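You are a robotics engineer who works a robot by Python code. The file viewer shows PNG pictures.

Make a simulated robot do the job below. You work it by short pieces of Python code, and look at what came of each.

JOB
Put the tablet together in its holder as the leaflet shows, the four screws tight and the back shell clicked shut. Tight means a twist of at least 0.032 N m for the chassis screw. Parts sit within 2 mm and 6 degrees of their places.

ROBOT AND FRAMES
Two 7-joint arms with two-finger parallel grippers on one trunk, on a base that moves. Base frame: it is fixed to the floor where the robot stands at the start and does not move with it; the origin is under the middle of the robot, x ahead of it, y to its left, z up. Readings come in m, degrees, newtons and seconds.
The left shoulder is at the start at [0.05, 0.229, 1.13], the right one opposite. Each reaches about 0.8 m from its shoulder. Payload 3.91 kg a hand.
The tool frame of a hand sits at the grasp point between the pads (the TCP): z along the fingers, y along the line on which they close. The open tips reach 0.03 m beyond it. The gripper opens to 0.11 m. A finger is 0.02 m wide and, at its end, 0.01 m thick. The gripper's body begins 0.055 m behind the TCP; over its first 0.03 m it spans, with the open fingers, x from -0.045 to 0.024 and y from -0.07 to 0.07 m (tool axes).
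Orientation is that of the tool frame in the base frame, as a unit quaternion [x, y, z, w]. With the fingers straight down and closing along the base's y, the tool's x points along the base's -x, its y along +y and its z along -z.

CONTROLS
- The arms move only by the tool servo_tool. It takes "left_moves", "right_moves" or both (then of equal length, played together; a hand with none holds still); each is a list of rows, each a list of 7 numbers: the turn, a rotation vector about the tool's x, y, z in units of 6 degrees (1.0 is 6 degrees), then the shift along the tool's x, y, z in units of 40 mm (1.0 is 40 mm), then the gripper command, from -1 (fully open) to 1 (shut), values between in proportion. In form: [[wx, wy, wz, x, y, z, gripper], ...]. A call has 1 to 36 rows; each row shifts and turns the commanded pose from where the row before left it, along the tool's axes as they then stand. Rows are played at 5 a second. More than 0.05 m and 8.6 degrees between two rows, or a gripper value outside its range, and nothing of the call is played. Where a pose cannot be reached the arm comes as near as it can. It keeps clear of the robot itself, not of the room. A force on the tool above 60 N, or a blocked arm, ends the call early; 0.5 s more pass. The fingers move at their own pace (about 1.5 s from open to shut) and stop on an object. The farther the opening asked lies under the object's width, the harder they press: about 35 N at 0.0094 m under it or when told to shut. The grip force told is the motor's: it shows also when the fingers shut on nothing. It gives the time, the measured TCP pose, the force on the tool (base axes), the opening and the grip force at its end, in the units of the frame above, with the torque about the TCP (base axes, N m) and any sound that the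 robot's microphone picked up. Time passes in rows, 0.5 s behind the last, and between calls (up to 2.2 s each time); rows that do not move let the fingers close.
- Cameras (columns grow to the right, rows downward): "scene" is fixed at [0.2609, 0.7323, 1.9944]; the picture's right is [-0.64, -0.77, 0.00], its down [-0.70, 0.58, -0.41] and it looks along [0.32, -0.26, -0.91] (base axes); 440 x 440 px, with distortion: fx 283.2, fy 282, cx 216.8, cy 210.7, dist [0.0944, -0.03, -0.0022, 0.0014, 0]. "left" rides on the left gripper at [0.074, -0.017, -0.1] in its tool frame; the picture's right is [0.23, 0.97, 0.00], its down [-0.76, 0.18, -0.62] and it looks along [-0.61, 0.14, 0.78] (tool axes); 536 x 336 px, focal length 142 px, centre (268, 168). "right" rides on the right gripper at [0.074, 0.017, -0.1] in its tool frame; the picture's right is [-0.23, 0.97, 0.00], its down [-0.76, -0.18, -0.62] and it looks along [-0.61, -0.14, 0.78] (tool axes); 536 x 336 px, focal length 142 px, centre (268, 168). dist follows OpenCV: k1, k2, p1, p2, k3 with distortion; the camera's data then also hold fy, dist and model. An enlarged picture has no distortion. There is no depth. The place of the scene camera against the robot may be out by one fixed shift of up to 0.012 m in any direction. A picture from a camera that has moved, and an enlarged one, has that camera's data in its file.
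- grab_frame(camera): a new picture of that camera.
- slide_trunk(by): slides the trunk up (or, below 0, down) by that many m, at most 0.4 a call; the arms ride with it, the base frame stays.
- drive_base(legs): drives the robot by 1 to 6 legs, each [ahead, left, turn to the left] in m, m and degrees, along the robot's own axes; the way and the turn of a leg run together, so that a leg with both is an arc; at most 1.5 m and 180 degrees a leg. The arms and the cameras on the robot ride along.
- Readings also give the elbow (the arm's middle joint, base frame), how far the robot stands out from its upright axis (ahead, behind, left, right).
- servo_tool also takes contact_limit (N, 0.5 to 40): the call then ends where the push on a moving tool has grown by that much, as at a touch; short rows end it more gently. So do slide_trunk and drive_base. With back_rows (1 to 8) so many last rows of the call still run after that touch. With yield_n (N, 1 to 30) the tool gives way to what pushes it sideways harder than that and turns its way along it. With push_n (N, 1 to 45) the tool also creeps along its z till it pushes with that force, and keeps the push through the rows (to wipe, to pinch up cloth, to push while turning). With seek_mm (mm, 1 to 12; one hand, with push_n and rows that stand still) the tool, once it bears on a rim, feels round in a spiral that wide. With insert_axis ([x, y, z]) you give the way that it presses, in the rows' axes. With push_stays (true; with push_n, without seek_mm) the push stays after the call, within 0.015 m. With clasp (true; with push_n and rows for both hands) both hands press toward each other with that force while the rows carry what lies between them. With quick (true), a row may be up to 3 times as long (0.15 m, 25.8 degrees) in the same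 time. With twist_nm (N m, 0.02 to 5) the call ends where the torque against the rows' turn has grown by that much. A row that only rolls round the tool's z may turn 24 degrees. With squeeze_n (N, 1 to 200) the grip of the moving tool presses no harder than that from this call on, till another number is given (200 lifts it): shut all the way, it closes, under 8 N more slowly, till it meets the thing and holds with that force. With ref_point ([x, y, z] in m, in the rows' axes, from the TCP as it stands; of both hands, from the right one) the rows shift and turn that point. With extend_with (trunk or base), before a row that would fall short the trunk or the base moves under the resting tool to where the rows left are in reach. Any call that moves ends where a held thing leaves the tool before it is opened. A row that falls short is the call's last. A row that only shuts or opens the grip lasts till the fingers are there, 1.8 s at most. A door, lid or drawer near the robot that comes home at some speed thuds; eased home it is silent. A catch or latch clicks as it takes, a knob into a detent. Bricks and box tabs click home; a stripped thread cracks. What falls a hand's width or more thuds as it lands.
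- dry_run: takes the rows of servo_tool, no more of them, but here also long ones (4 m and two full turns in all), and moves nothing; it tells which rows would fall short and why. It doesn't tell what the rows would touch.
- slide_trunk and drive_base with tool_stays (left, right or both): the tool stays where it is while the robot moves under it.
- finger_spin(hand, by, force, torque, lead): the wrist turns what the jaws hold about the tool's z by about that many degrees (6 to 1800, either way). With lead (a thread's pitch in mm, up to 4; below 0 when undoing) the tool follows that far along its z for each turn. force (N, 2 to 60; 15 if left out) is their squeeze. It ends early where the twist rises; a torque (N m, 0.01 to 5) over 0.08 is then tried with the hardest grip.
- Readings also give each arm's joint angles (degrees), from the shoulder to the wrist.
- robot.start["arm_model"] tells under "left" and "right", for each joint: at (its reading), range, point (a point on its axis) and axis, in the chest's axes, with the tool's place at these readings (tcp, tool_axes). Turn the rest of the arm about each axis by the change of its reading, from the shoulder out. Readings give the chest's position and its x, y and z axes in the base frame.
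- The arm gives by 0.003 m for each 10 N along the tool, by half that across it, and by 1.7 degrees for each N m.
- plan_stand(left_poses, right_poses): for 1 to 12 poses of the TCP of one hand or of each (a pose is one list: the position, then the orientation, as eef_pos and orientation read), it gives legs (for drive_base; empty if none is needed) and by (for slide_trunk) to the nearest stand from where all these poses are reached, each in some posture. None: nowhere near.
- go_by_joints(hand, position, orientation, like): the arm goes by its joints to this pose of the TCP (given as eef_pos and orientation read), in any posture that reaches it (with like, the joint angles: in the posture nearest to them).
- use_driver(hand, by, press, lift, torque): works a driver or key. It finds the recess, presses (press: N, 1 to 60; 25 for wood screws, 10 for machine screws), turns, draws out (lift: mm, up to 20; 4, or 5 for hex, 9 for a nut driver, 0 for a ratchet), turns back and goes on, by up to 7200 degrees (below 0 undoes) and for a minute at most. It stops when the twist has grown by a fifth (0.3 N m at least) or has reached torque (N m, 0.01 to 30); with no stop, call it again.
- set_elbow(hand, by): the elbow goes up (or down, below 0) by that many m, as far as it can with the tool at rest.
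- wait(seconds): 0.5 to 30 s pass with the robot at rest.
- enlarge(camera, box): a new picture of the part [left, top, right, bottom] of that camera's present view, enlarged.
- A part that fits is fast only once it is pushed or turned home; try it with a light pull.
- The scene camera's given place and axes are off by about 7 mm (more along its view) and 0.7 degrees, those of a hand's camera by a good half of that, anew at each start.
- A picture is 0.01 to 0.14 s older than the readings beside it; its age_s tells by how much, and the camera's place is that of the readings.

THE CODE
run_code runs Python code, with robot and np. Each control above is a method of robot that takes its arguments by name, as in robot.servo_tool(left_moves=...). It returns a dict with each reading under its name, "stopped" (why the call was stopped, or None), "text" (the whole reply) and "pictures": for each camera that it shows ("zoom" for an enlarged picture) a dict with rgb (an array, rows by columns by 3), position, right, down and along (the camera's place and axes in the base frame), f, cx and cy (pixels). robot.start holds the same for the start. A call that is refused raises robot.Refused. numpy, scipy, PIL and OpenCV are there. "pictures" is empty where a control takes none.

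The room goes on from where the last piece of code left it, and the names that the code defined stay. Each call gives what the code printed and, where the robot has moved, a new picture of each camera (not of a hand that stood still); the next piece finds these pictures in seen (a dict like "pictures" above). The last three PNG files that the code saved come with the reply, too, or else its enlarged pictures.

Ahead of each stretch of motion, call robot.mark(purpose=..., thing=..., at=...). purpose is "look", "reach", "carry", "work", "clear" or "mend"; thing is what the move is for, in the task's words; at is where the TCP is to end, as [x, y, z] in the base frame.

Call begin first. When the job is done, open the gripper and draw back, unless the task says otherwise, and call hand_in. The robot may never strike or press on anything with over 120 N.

Request:
begin()

```text
The code runs in /workdir/runs/start0.
time: 0.0
left_eef_pos: [0.3588, 0.212, 1.1224]
left_orientation: [-0.001, 1.0, 0.0, -0.001]
left_wrist_force: [-0.4, 0.7, -0.5]
left_torque: [-0.03, -0.03, 0.03]
left_width: 0.1103
left_grasp_force: 0.1
left_joint angles: [118.8, 53.6, -88.0, 115.5, 117.0, -104.7, 66.0]
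left_elbow: [0.2225, 0.4657, 1.2259]
right_eef_pos: [0.4098, -0.0726, 1.0766]
right_orientation: [0.0, 1.0, 0.0, 0.0]
right_wrist_force: [0.3, 0.0, 0.6]
right_torque: [0.03, 0.01, -0.02]
right_width: 0.1099
right_grasp_force: 0.1
right_joint angles: [93.6, 24.9, -69.2, 101.9, -81.8, 111.1, -100.9]
right_elbow: [0.3387, -0.3419, 1.1558]
trunk travel left (down, up): [-0.35, 0.153]
robot x, y, heading: [-0.0027, 0.0015, 0.0]
stands out: [0.455, 0.295, 0.527, 0.407]
chest position: [-0.0005, -0.0004, 1.1303]
chest axes: [[1.0, 0.0, 0.0], [0.0, 1.0, 0.0], [0.0, 0.0, 1.0]]
at 0 s; pictures: scene, right, left
```

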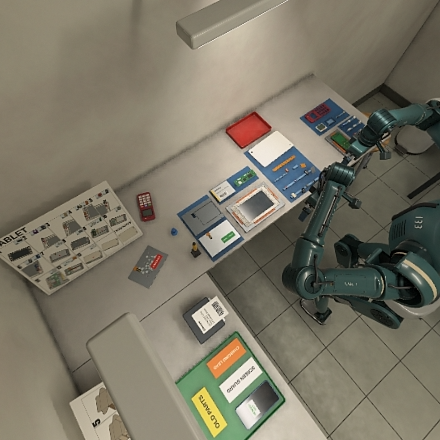

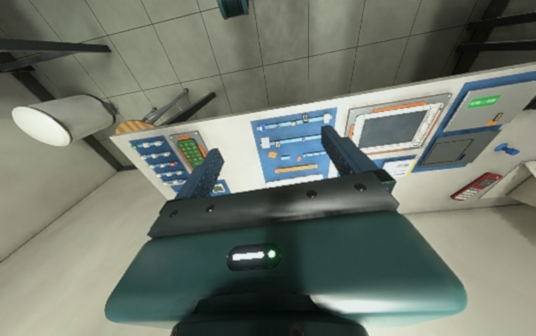

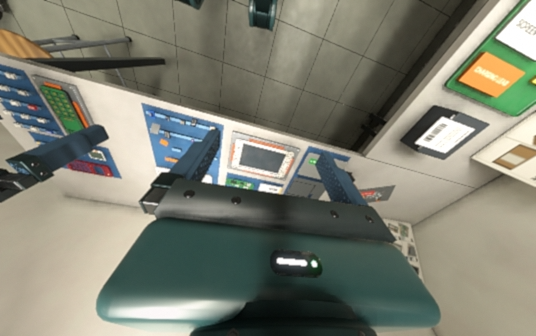

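```python
from PIL import Image
import cv2, json
def sv(p,name):
    Image.fromarray(p['rgb']).save(name)
print(robot.start.keys())
print(robot.start['arm_model'])
r=robot.enlarge(camera='scene',box=[0,170,150,320]); p=r['pictures']['zoom']; sv(p,'a.png'); print(r['text']); print({k:v for k,v in p.items() if k!='rgb'}, p['rgb'].shape)
r=robot.enlarge(camera='scene',box=[170,120,330,280]); p=r['pictures']['zoom']; sv(p,'b.png')
```

```text
dict_keys(['stopped', 'text', 'time', 'left_eef_pos', 'left_orientation', 'left_wrist_force', 'left_torque', 'left_width', 'left_grasp_force', 'left_joint angles', 'left_elbow', 'right_eef_pos', 'right_orientation', 'right_wrist_force', 'right_torque', 'right_width', 'right_grasp_force', 'right_joint angles', 'right_elbow', 'trunk travel left (down, up)', 'robot x, y, heading', 'stands out', 'chest position', 'chest axes', 'pictures', 'arm_model'])
{'left': {'at': [118.75, 53.57, -87.96, 115.53, 116.99, -104.69, 66.0], 'range': [[-66.0, 170.0], [-23.0, 147.0], [-147.0, 147.0], [2.0, 144.0], [-164.0, 164.0], [-115.0, 115.0], [-172.0, 172.0]], 'point': [[0.05, 0.1646, 0.0], [0.05, 0.229, 0.0], [0.0984, 0.3038, 0.0266], [0.2251, 0.4666, 0.0969], [0.2785, 0.3913, 0.1301], [0.3594, 0.2113, 0.1819], [0.3593, 0.2112, 0.1269]], 'axis': [[0.0, -1.0, 0.0], [-0.481, 0.0, 0.8767], [-0.5206, -0.8046, -0.2856], [0.5058, -0.0211, -0.8624], [-0.3964, 0.8822, -0.2541], [-0.9123, -0.4095, 0.0012], [0.0009, 0.0009, 1.0]], 'slides': [False, False, False, False, False, False, False], 'tcp': [0.3592, 0.2111, -0.0081], 'tool_axes': [[-1.0, -0.003, 0.0009], [-0.0031, 1.0, -0.0009], [-0.0009, -0.0009, -1.0]]}, 'right': {'at': [93.57, 24.86, -69.19, 101.86, -81.79, 111.05, -100.87], 'range': [[-66.0, 170.0], [-23.0, 147.0], [-147.0, 147.0], [2.0, 144.0], [-164.0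, 164.0], [-115.0, 115.0], [-172.0, 172.0]], 'point': [[0.05, -0.1646, 0.0], [0.05, -0.229, 0.0], [0.1342, -0.2681, 0.0052], [0.3381, -0.3424, 0.0251], [0.3743, -0.2591, 0.0622], [0.4102, -0.0722, 0.1355], [0.4102, -0.0722, 0.0805]], 'axis': [[0.0, -1.0, 0.0], [0.0622, 0.0, -0.9981], [0.9056, -0.4204, 0.0564], [-0.2072, -0.3223, 0.9237], [0.1761, 0.9165, 0.3593], [-0.982, 0.1887, 0.0001], [-0.0001, 0.0001, -1.0]], 'slides': [False, False, False, False, False, False, False], 'tcp': [0.4102, -0.0722, -0.0545], 'tool_axes': [[-1.0, 0.0, 0.0001], [0.0, 1.0, 0.0001], [-0.0001, 0.0001, -1.0]]}}
2.96 times; it has an f, cx and cy of its own
{'position': array([0.2609, 0.7323, 1.9944]), 'right': array([-0.6386, -0.7695,  0.    ]), 'down': array([-0.7005,  0.5813, -0.414 ]), 'along': array([ 0.3185, -0.2644, -0.9103]), 'f': 837.5, 'cx': 625.7, 'cy': 119.9, 'age_s': 0.067} (440, 440, 3)
at 0 s; pictures: a.png, b.png
```

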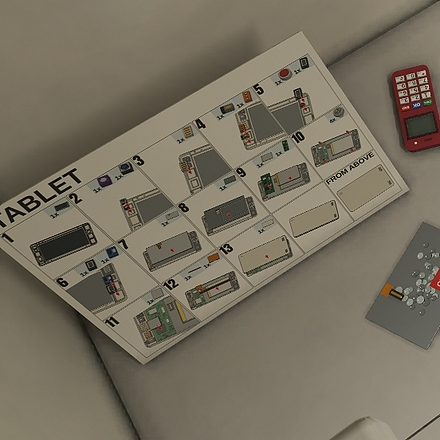

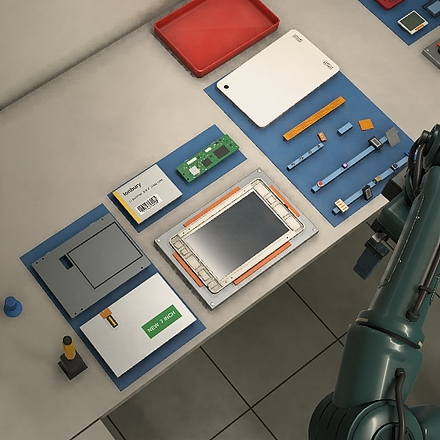

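```python
def zoom(cam,box):
    r=robot.enlarge(camera=cam,box=[int(b) for b in box]); return r['pictures']['zoom']
def ray(p,u,v):
    d=p['along']+p['right']*(u-p['cx'])/p['f']+p['down']*(v-p['cy'])/p['f']
    return d/np.linalg.norm(d)
def hit(p,u,v,z):
    d=ray(p,u,v); return p['position']+d*(z-p['position'][2])/d[2]
def proj(p,X):
    X=np.asarray(X,float); d=X-p['position']
    a=d@p['along']
    return np.stack([p['cx']+p['f']*(d@p['right'])/a,p['cy']+p['f']*(d@p['down'])/a],-1)
for i,b in enumerate([[0,215,72,287],[40,195,112,267],[75,175,147,247]]):
    p=zoom('scene',b); print(p['f'],p['cx'],p['cy'])
    Image.fromarray(p['rgb']).resize((1100,1100),Image.LANCZOS).save(f'l{i}.png')
```

```text
1764.0 1310.1 -27.2
1746.1 1068.8 95.4
1734.3 858.5 217.7
at 0 s; pictures: l0.png, l1.png, l2.png
```

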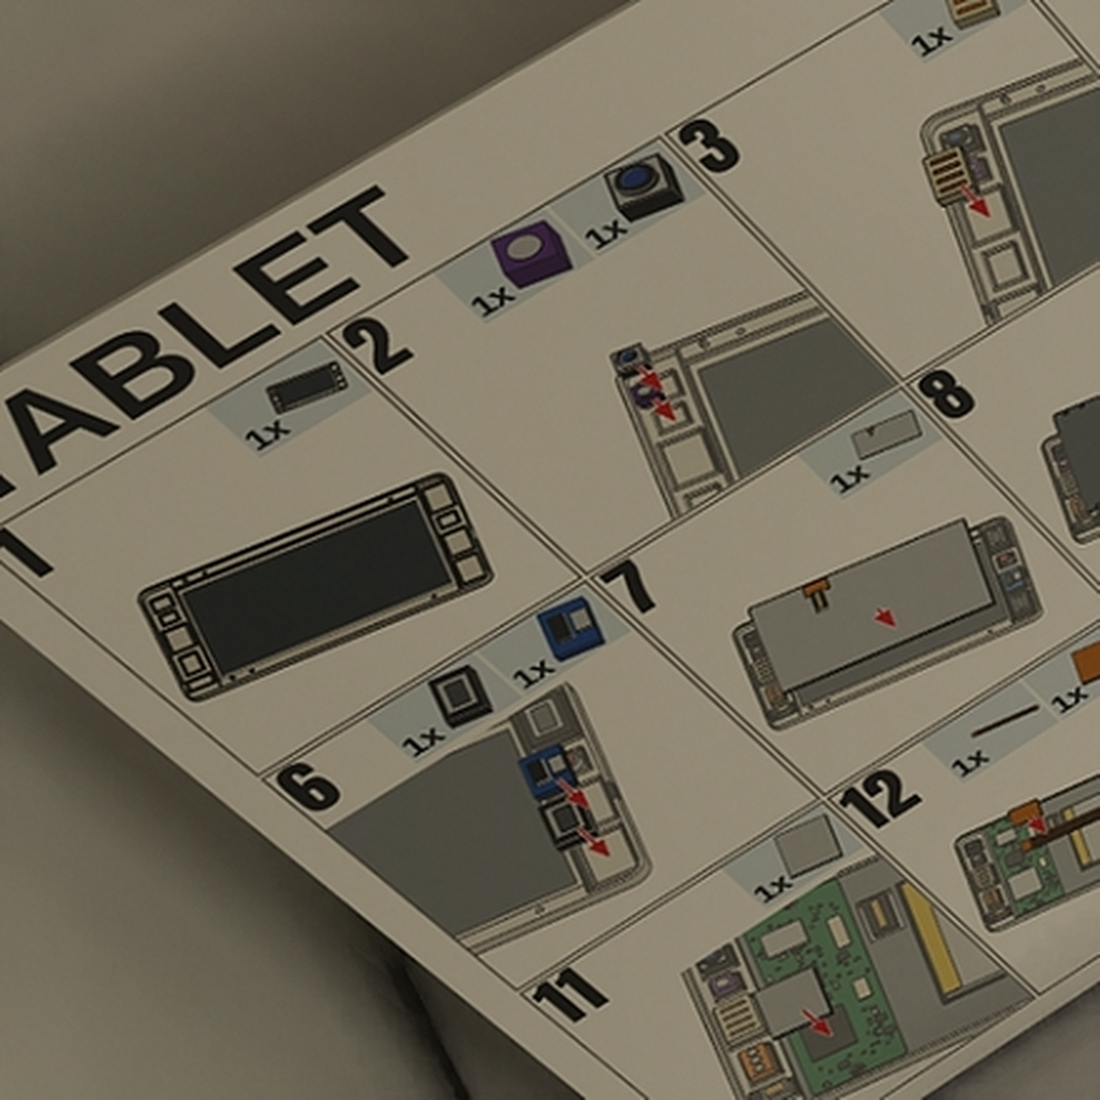

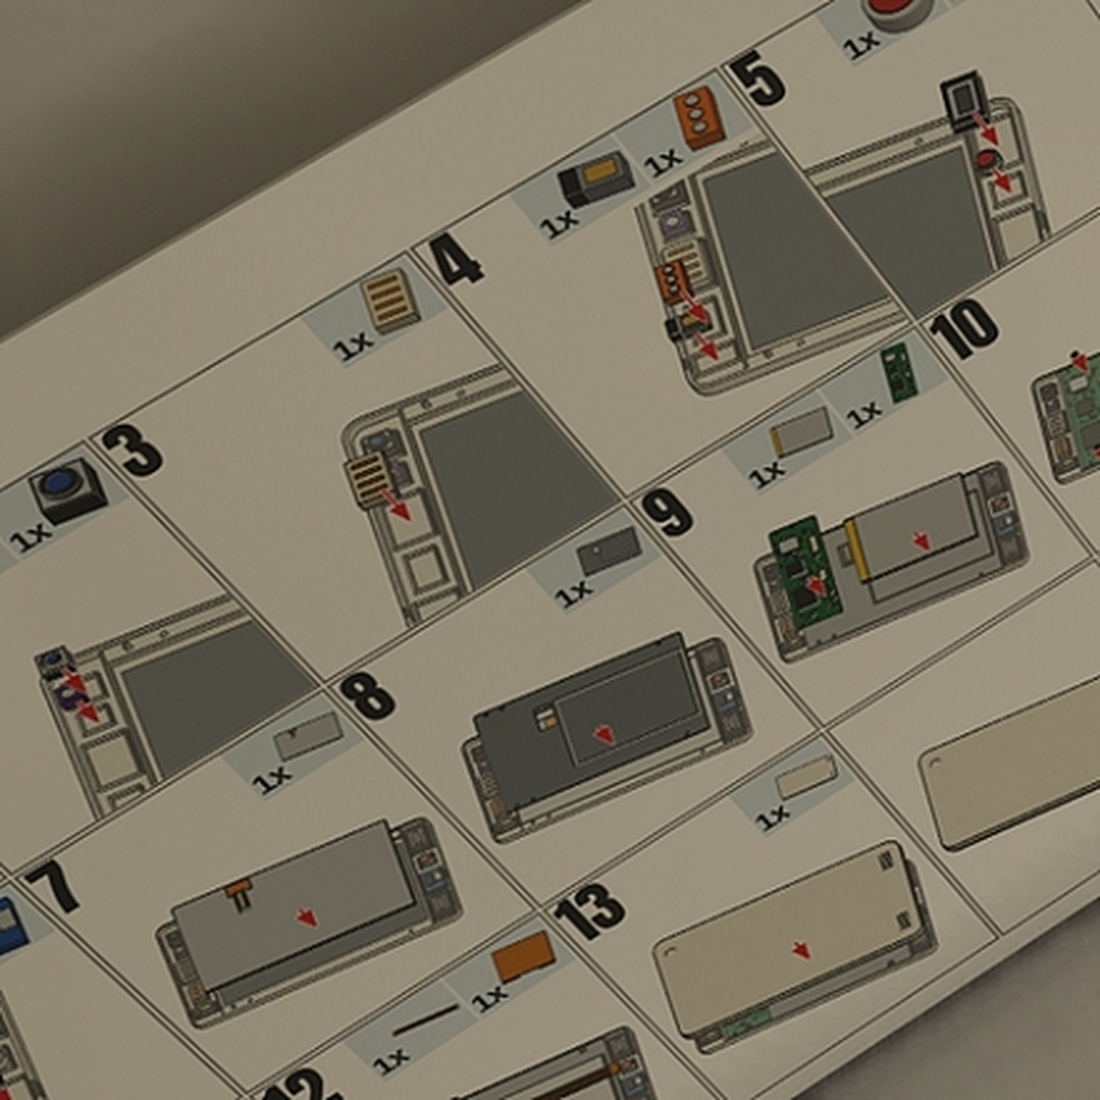

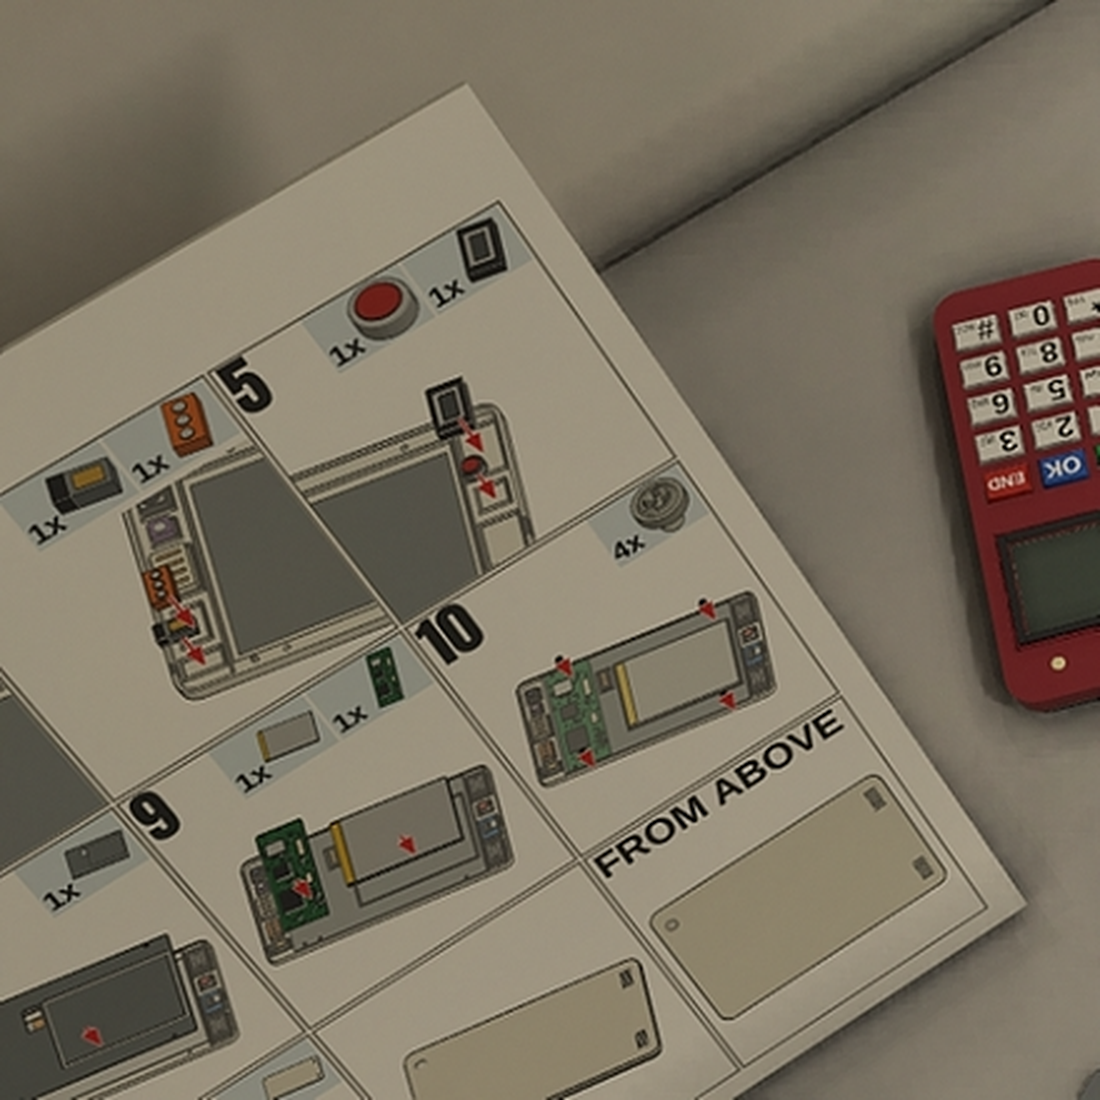

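```python
def Z(cam,box,name,size=1100):
    p=zoom(cam,box); 
    im=Image.fromarray(p['rgb']); s=size/max(im.size)
    im.resize((int(im.size[0]*s),int(im.size[1]*s)),Image.LANCZOS).save(name); return p
p=Z('scene',[25,235,97,307],'l0.png')
p=Z('scene',[260,140,332,212],'l1.png')
p=Z('scene',[218,170,290,242],'l2.png')
```

```text
at 0 s; pictures: l0.png, l1.png, l2.png
```

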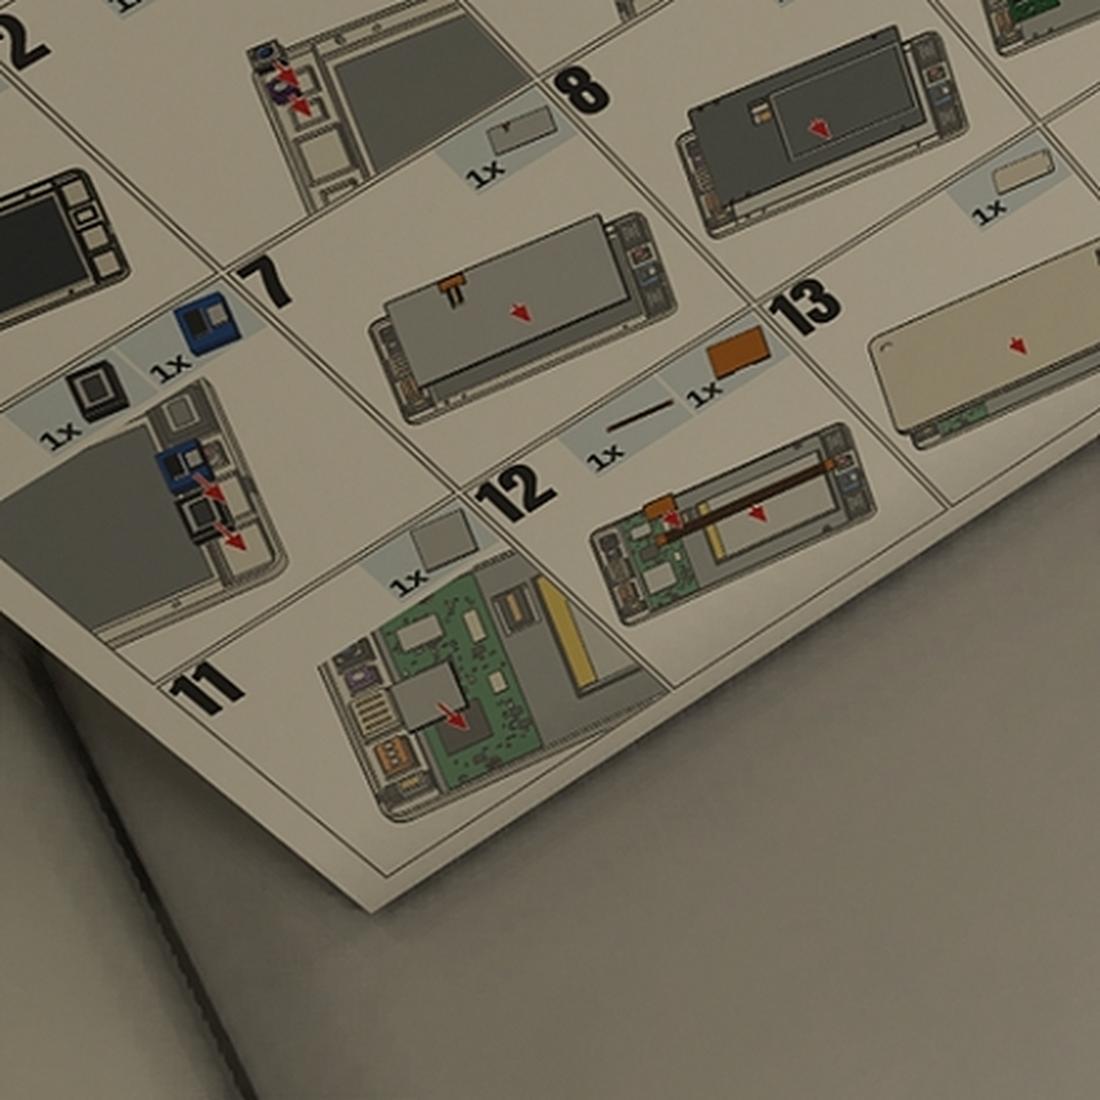

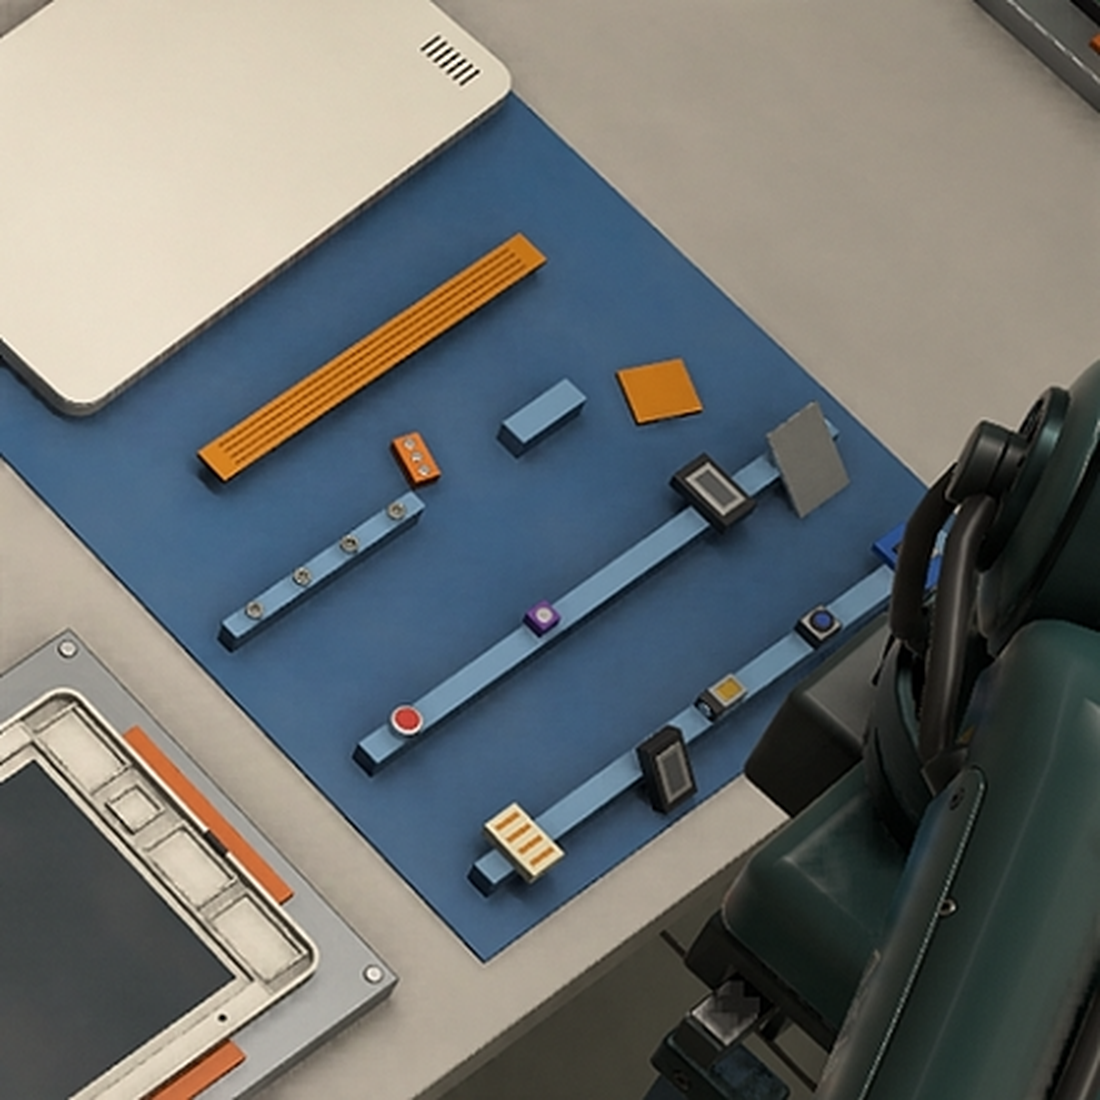

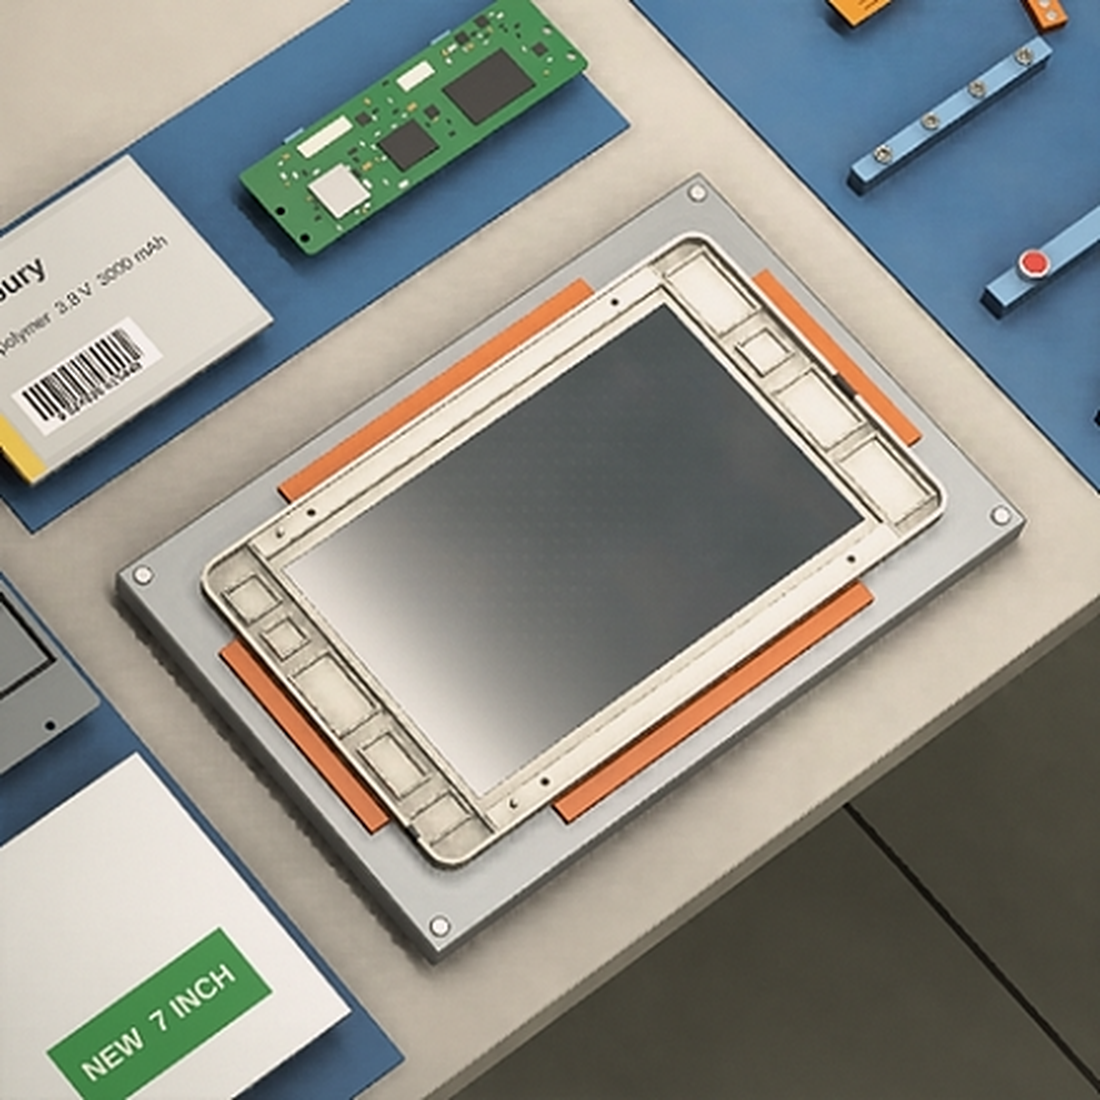

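```python
p=Z('scene',[172,188,244,260],'l0.png')
p=Z('scene',[150,210,222,282],'l1.png')
p=Z('scene',[225,105,305,185],'l2.png')
```

```text
at 0 s; pictures: l0.png, l1.png, l2.png
```

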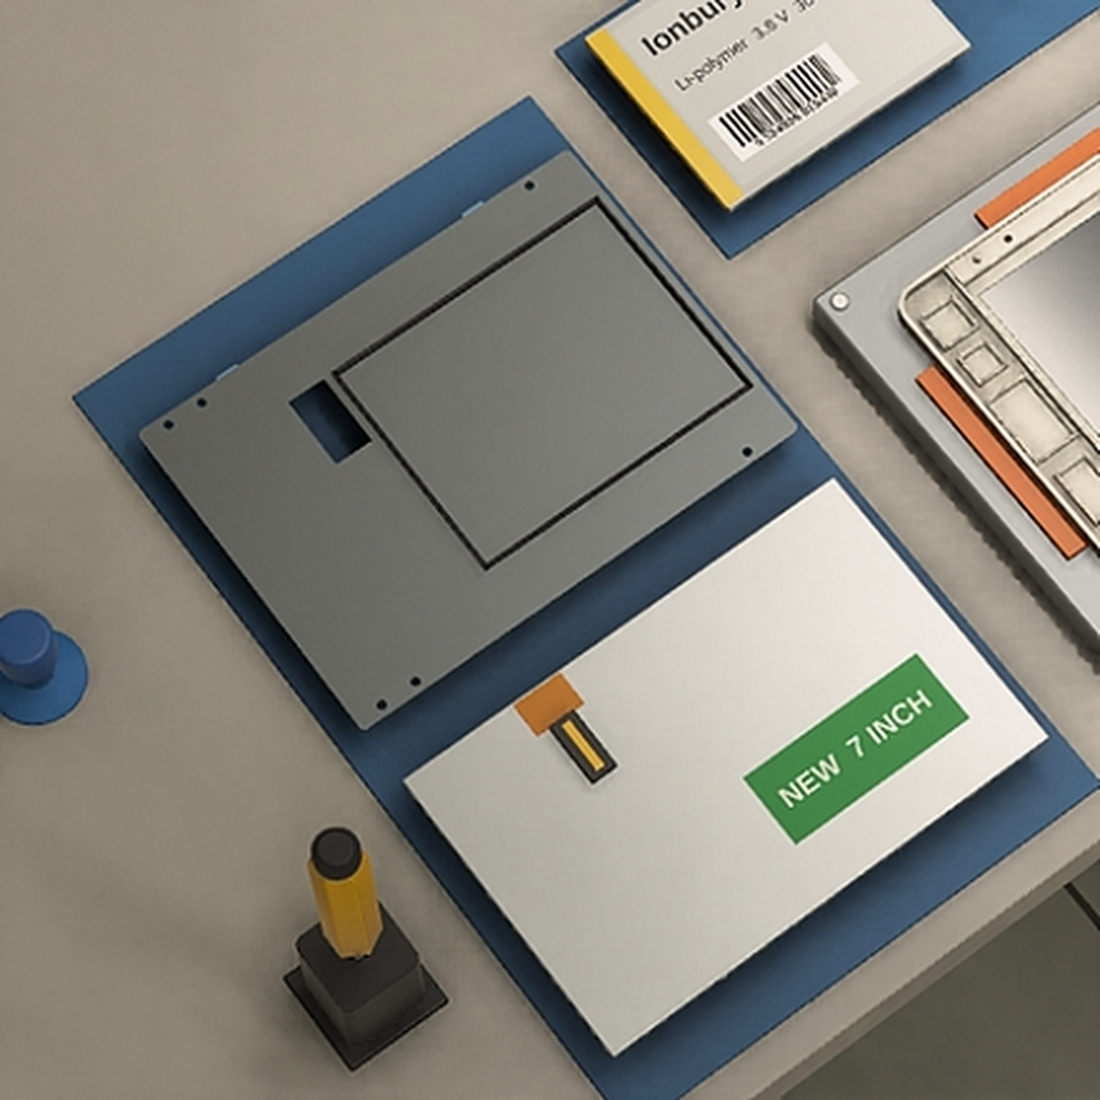

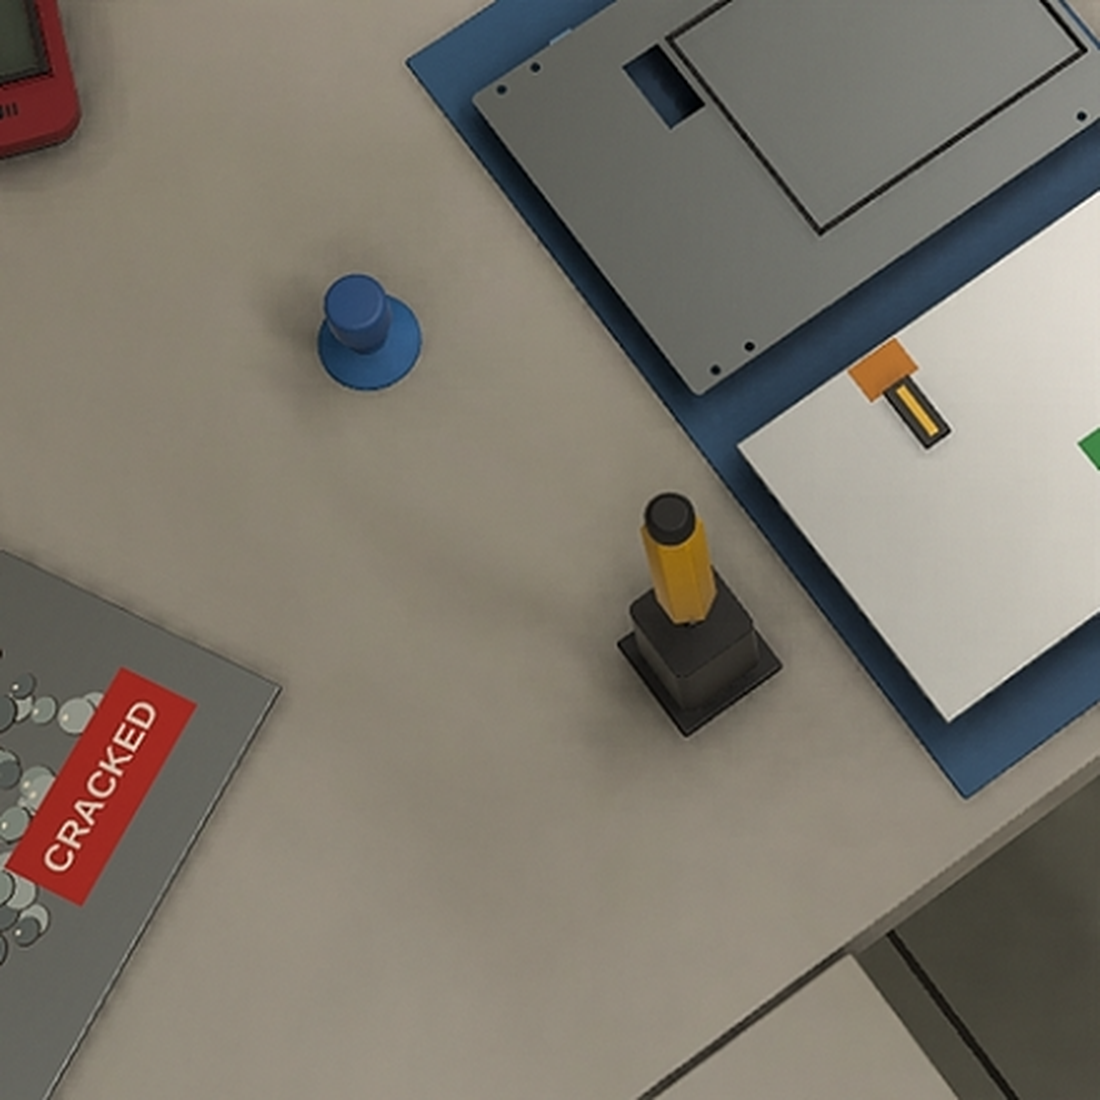

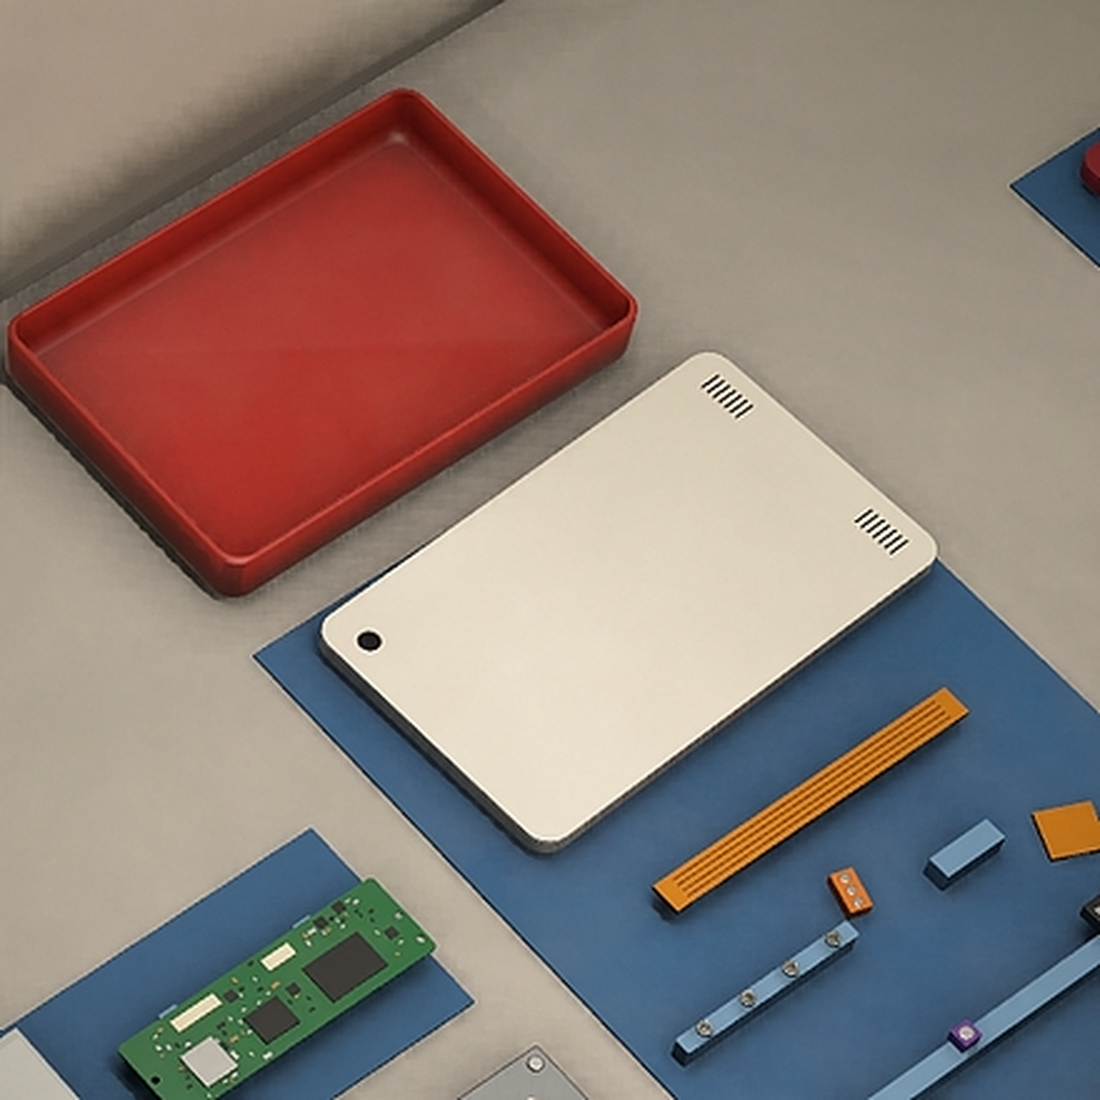

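```python
p=Z('scene',[290,85,380,175],'l0.png')
p=Z('scene',[165,290,315,440],'l1.png')
p=Z('scene',[110,180,210,300],'l2.png')
```

```text
at 0 s; pictures: l0.png, l1.png, l2.png
```

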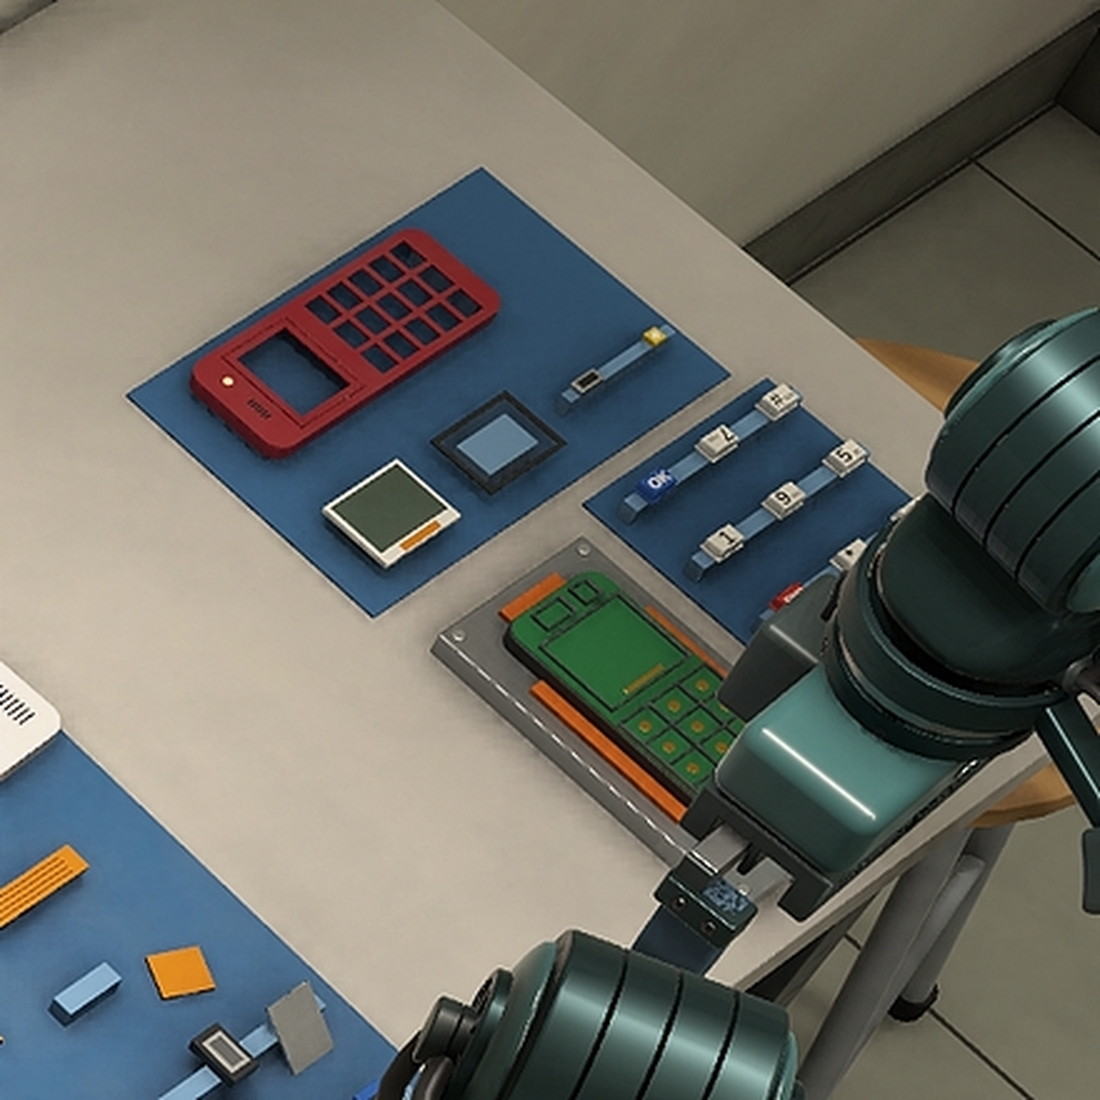

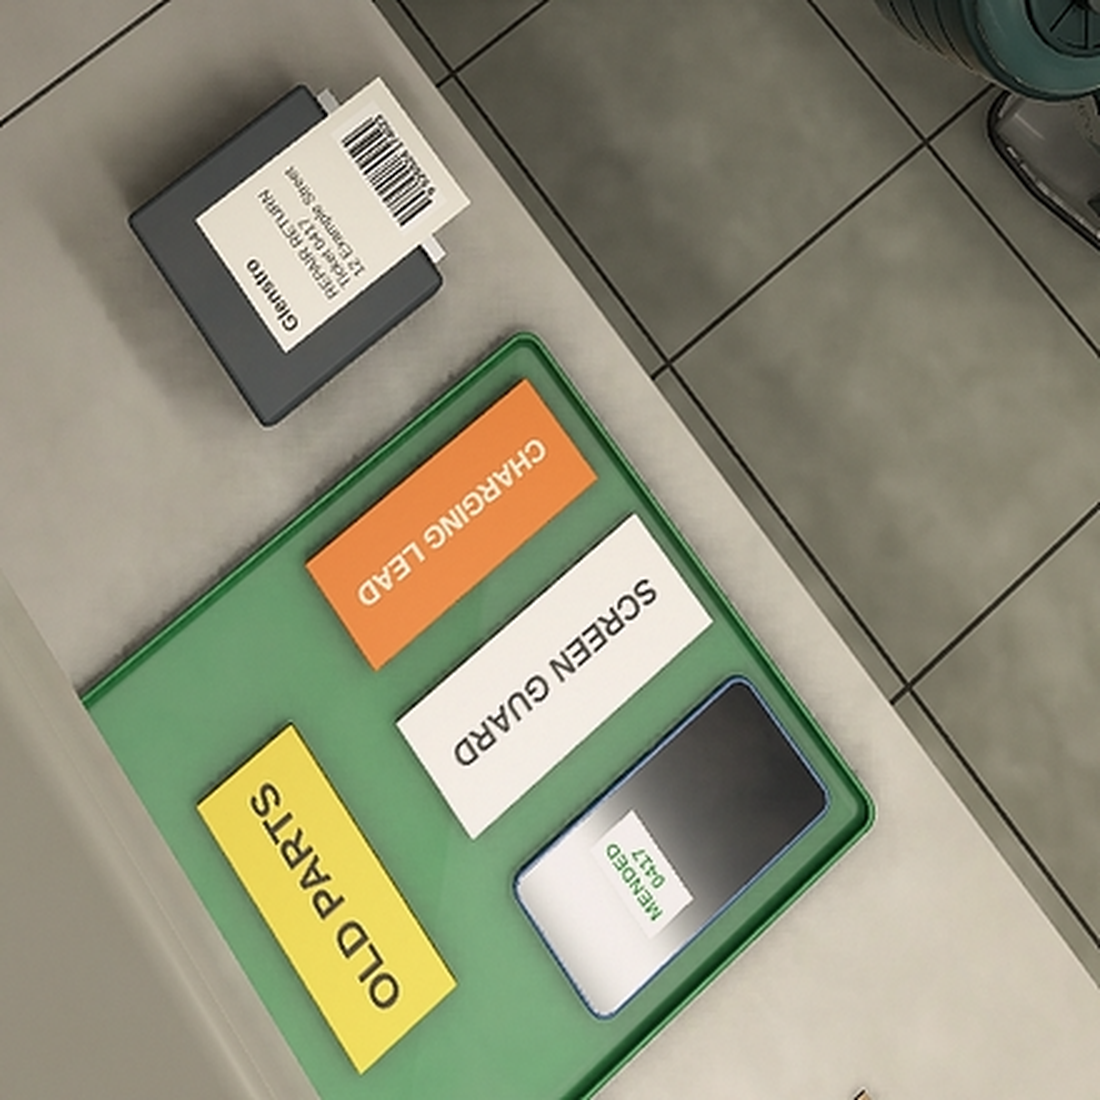

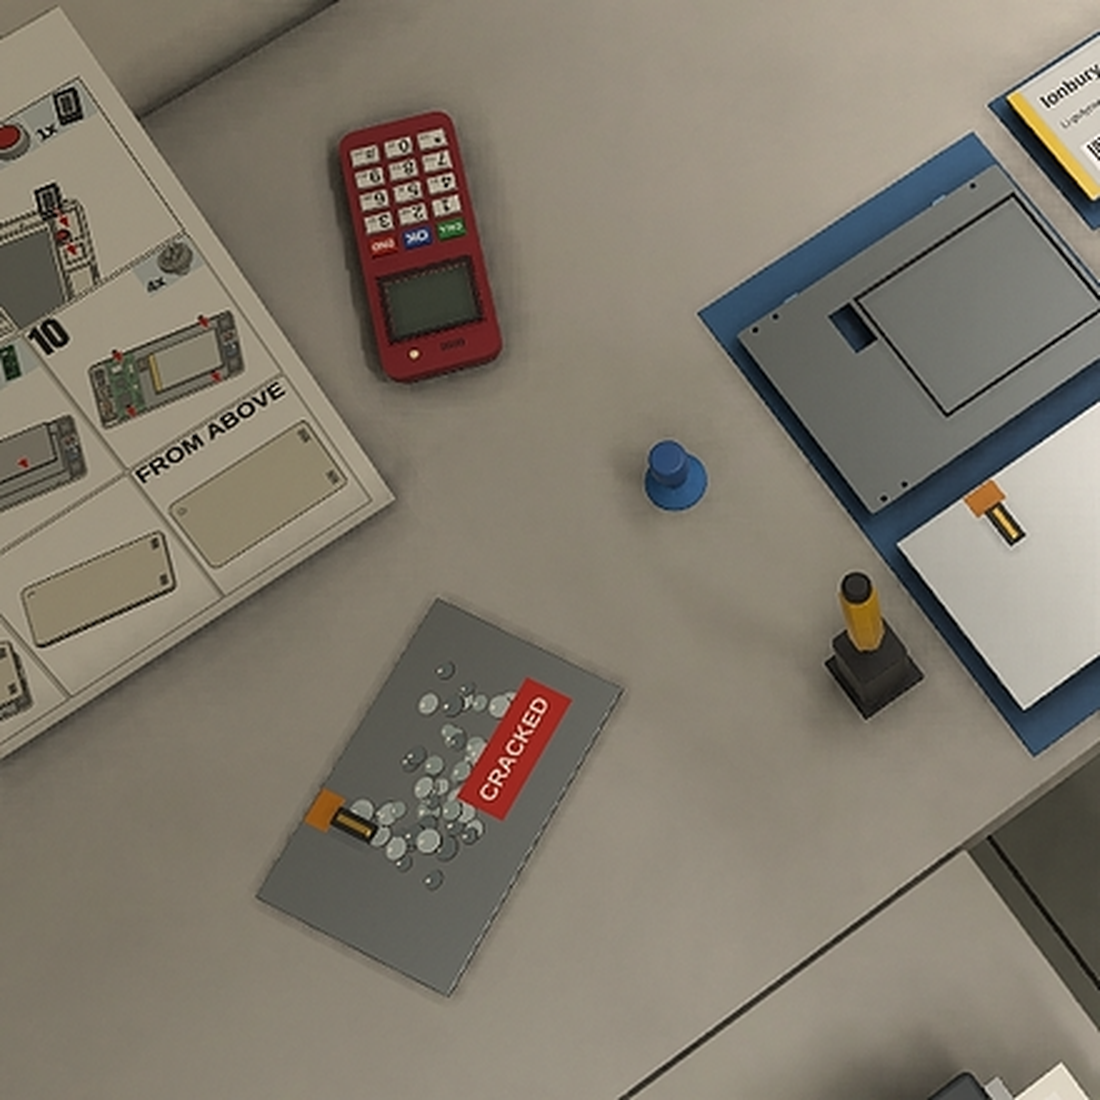

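```python
pr=Z('right',[240,90,350,200],'l0.png')
pl=Z('left',[220,115,310,205],'l1.png')
pr2=Z('right',[335,75,475,215],'l2.png')
for p in (pr,pl,pr2): print({k:v for k,v in p.items() if k!='rgb'}, p['rgb'].shape)
```

```text
{'position': array([ 0.3368, -0.0556,  1.175 ]), 'right': array([0.2266, 0.9739, 0.0013]), 'down': array([ 0.7614, -0.1779,  0.6233]), 'along': array([ 0.6074, -0.1403, -0.7819]), 'f': 432.7, 'cx': 185.5, 'cy': 238.3, 'age_s': 0.043} (336, 536, 3)
{'position': array([0.286 , 0.1951, 1.2228]), 'right': array([-0.2298,  0.9732, -0.0018]), 'down': array([0.7614, 0.181 , 0.6225]), 'along': array([ 0.6062,  0.1417, -0.7825]), 'f': 528.9, 'cx': 279.2, 'cy': 197.9, 'age_s': 0.043} (336, 536, 3)
{'position': array([ 0.3368, -0.0556,  1.175 ]), 'right': array([0.2266, 0.9739, 0.0013]), 'down': array([ 0.7614, -0.1779,  0.6233]), 'along': array([ 0.6074, -0.1403, -0.7819]), 'f': 340.0, 'cx': -60.8, 'cy': 223.2, 'age_s': 0.043} (336, 536, 3)
at 0 s; pictures: l0.png, l1.png, l2.png
```

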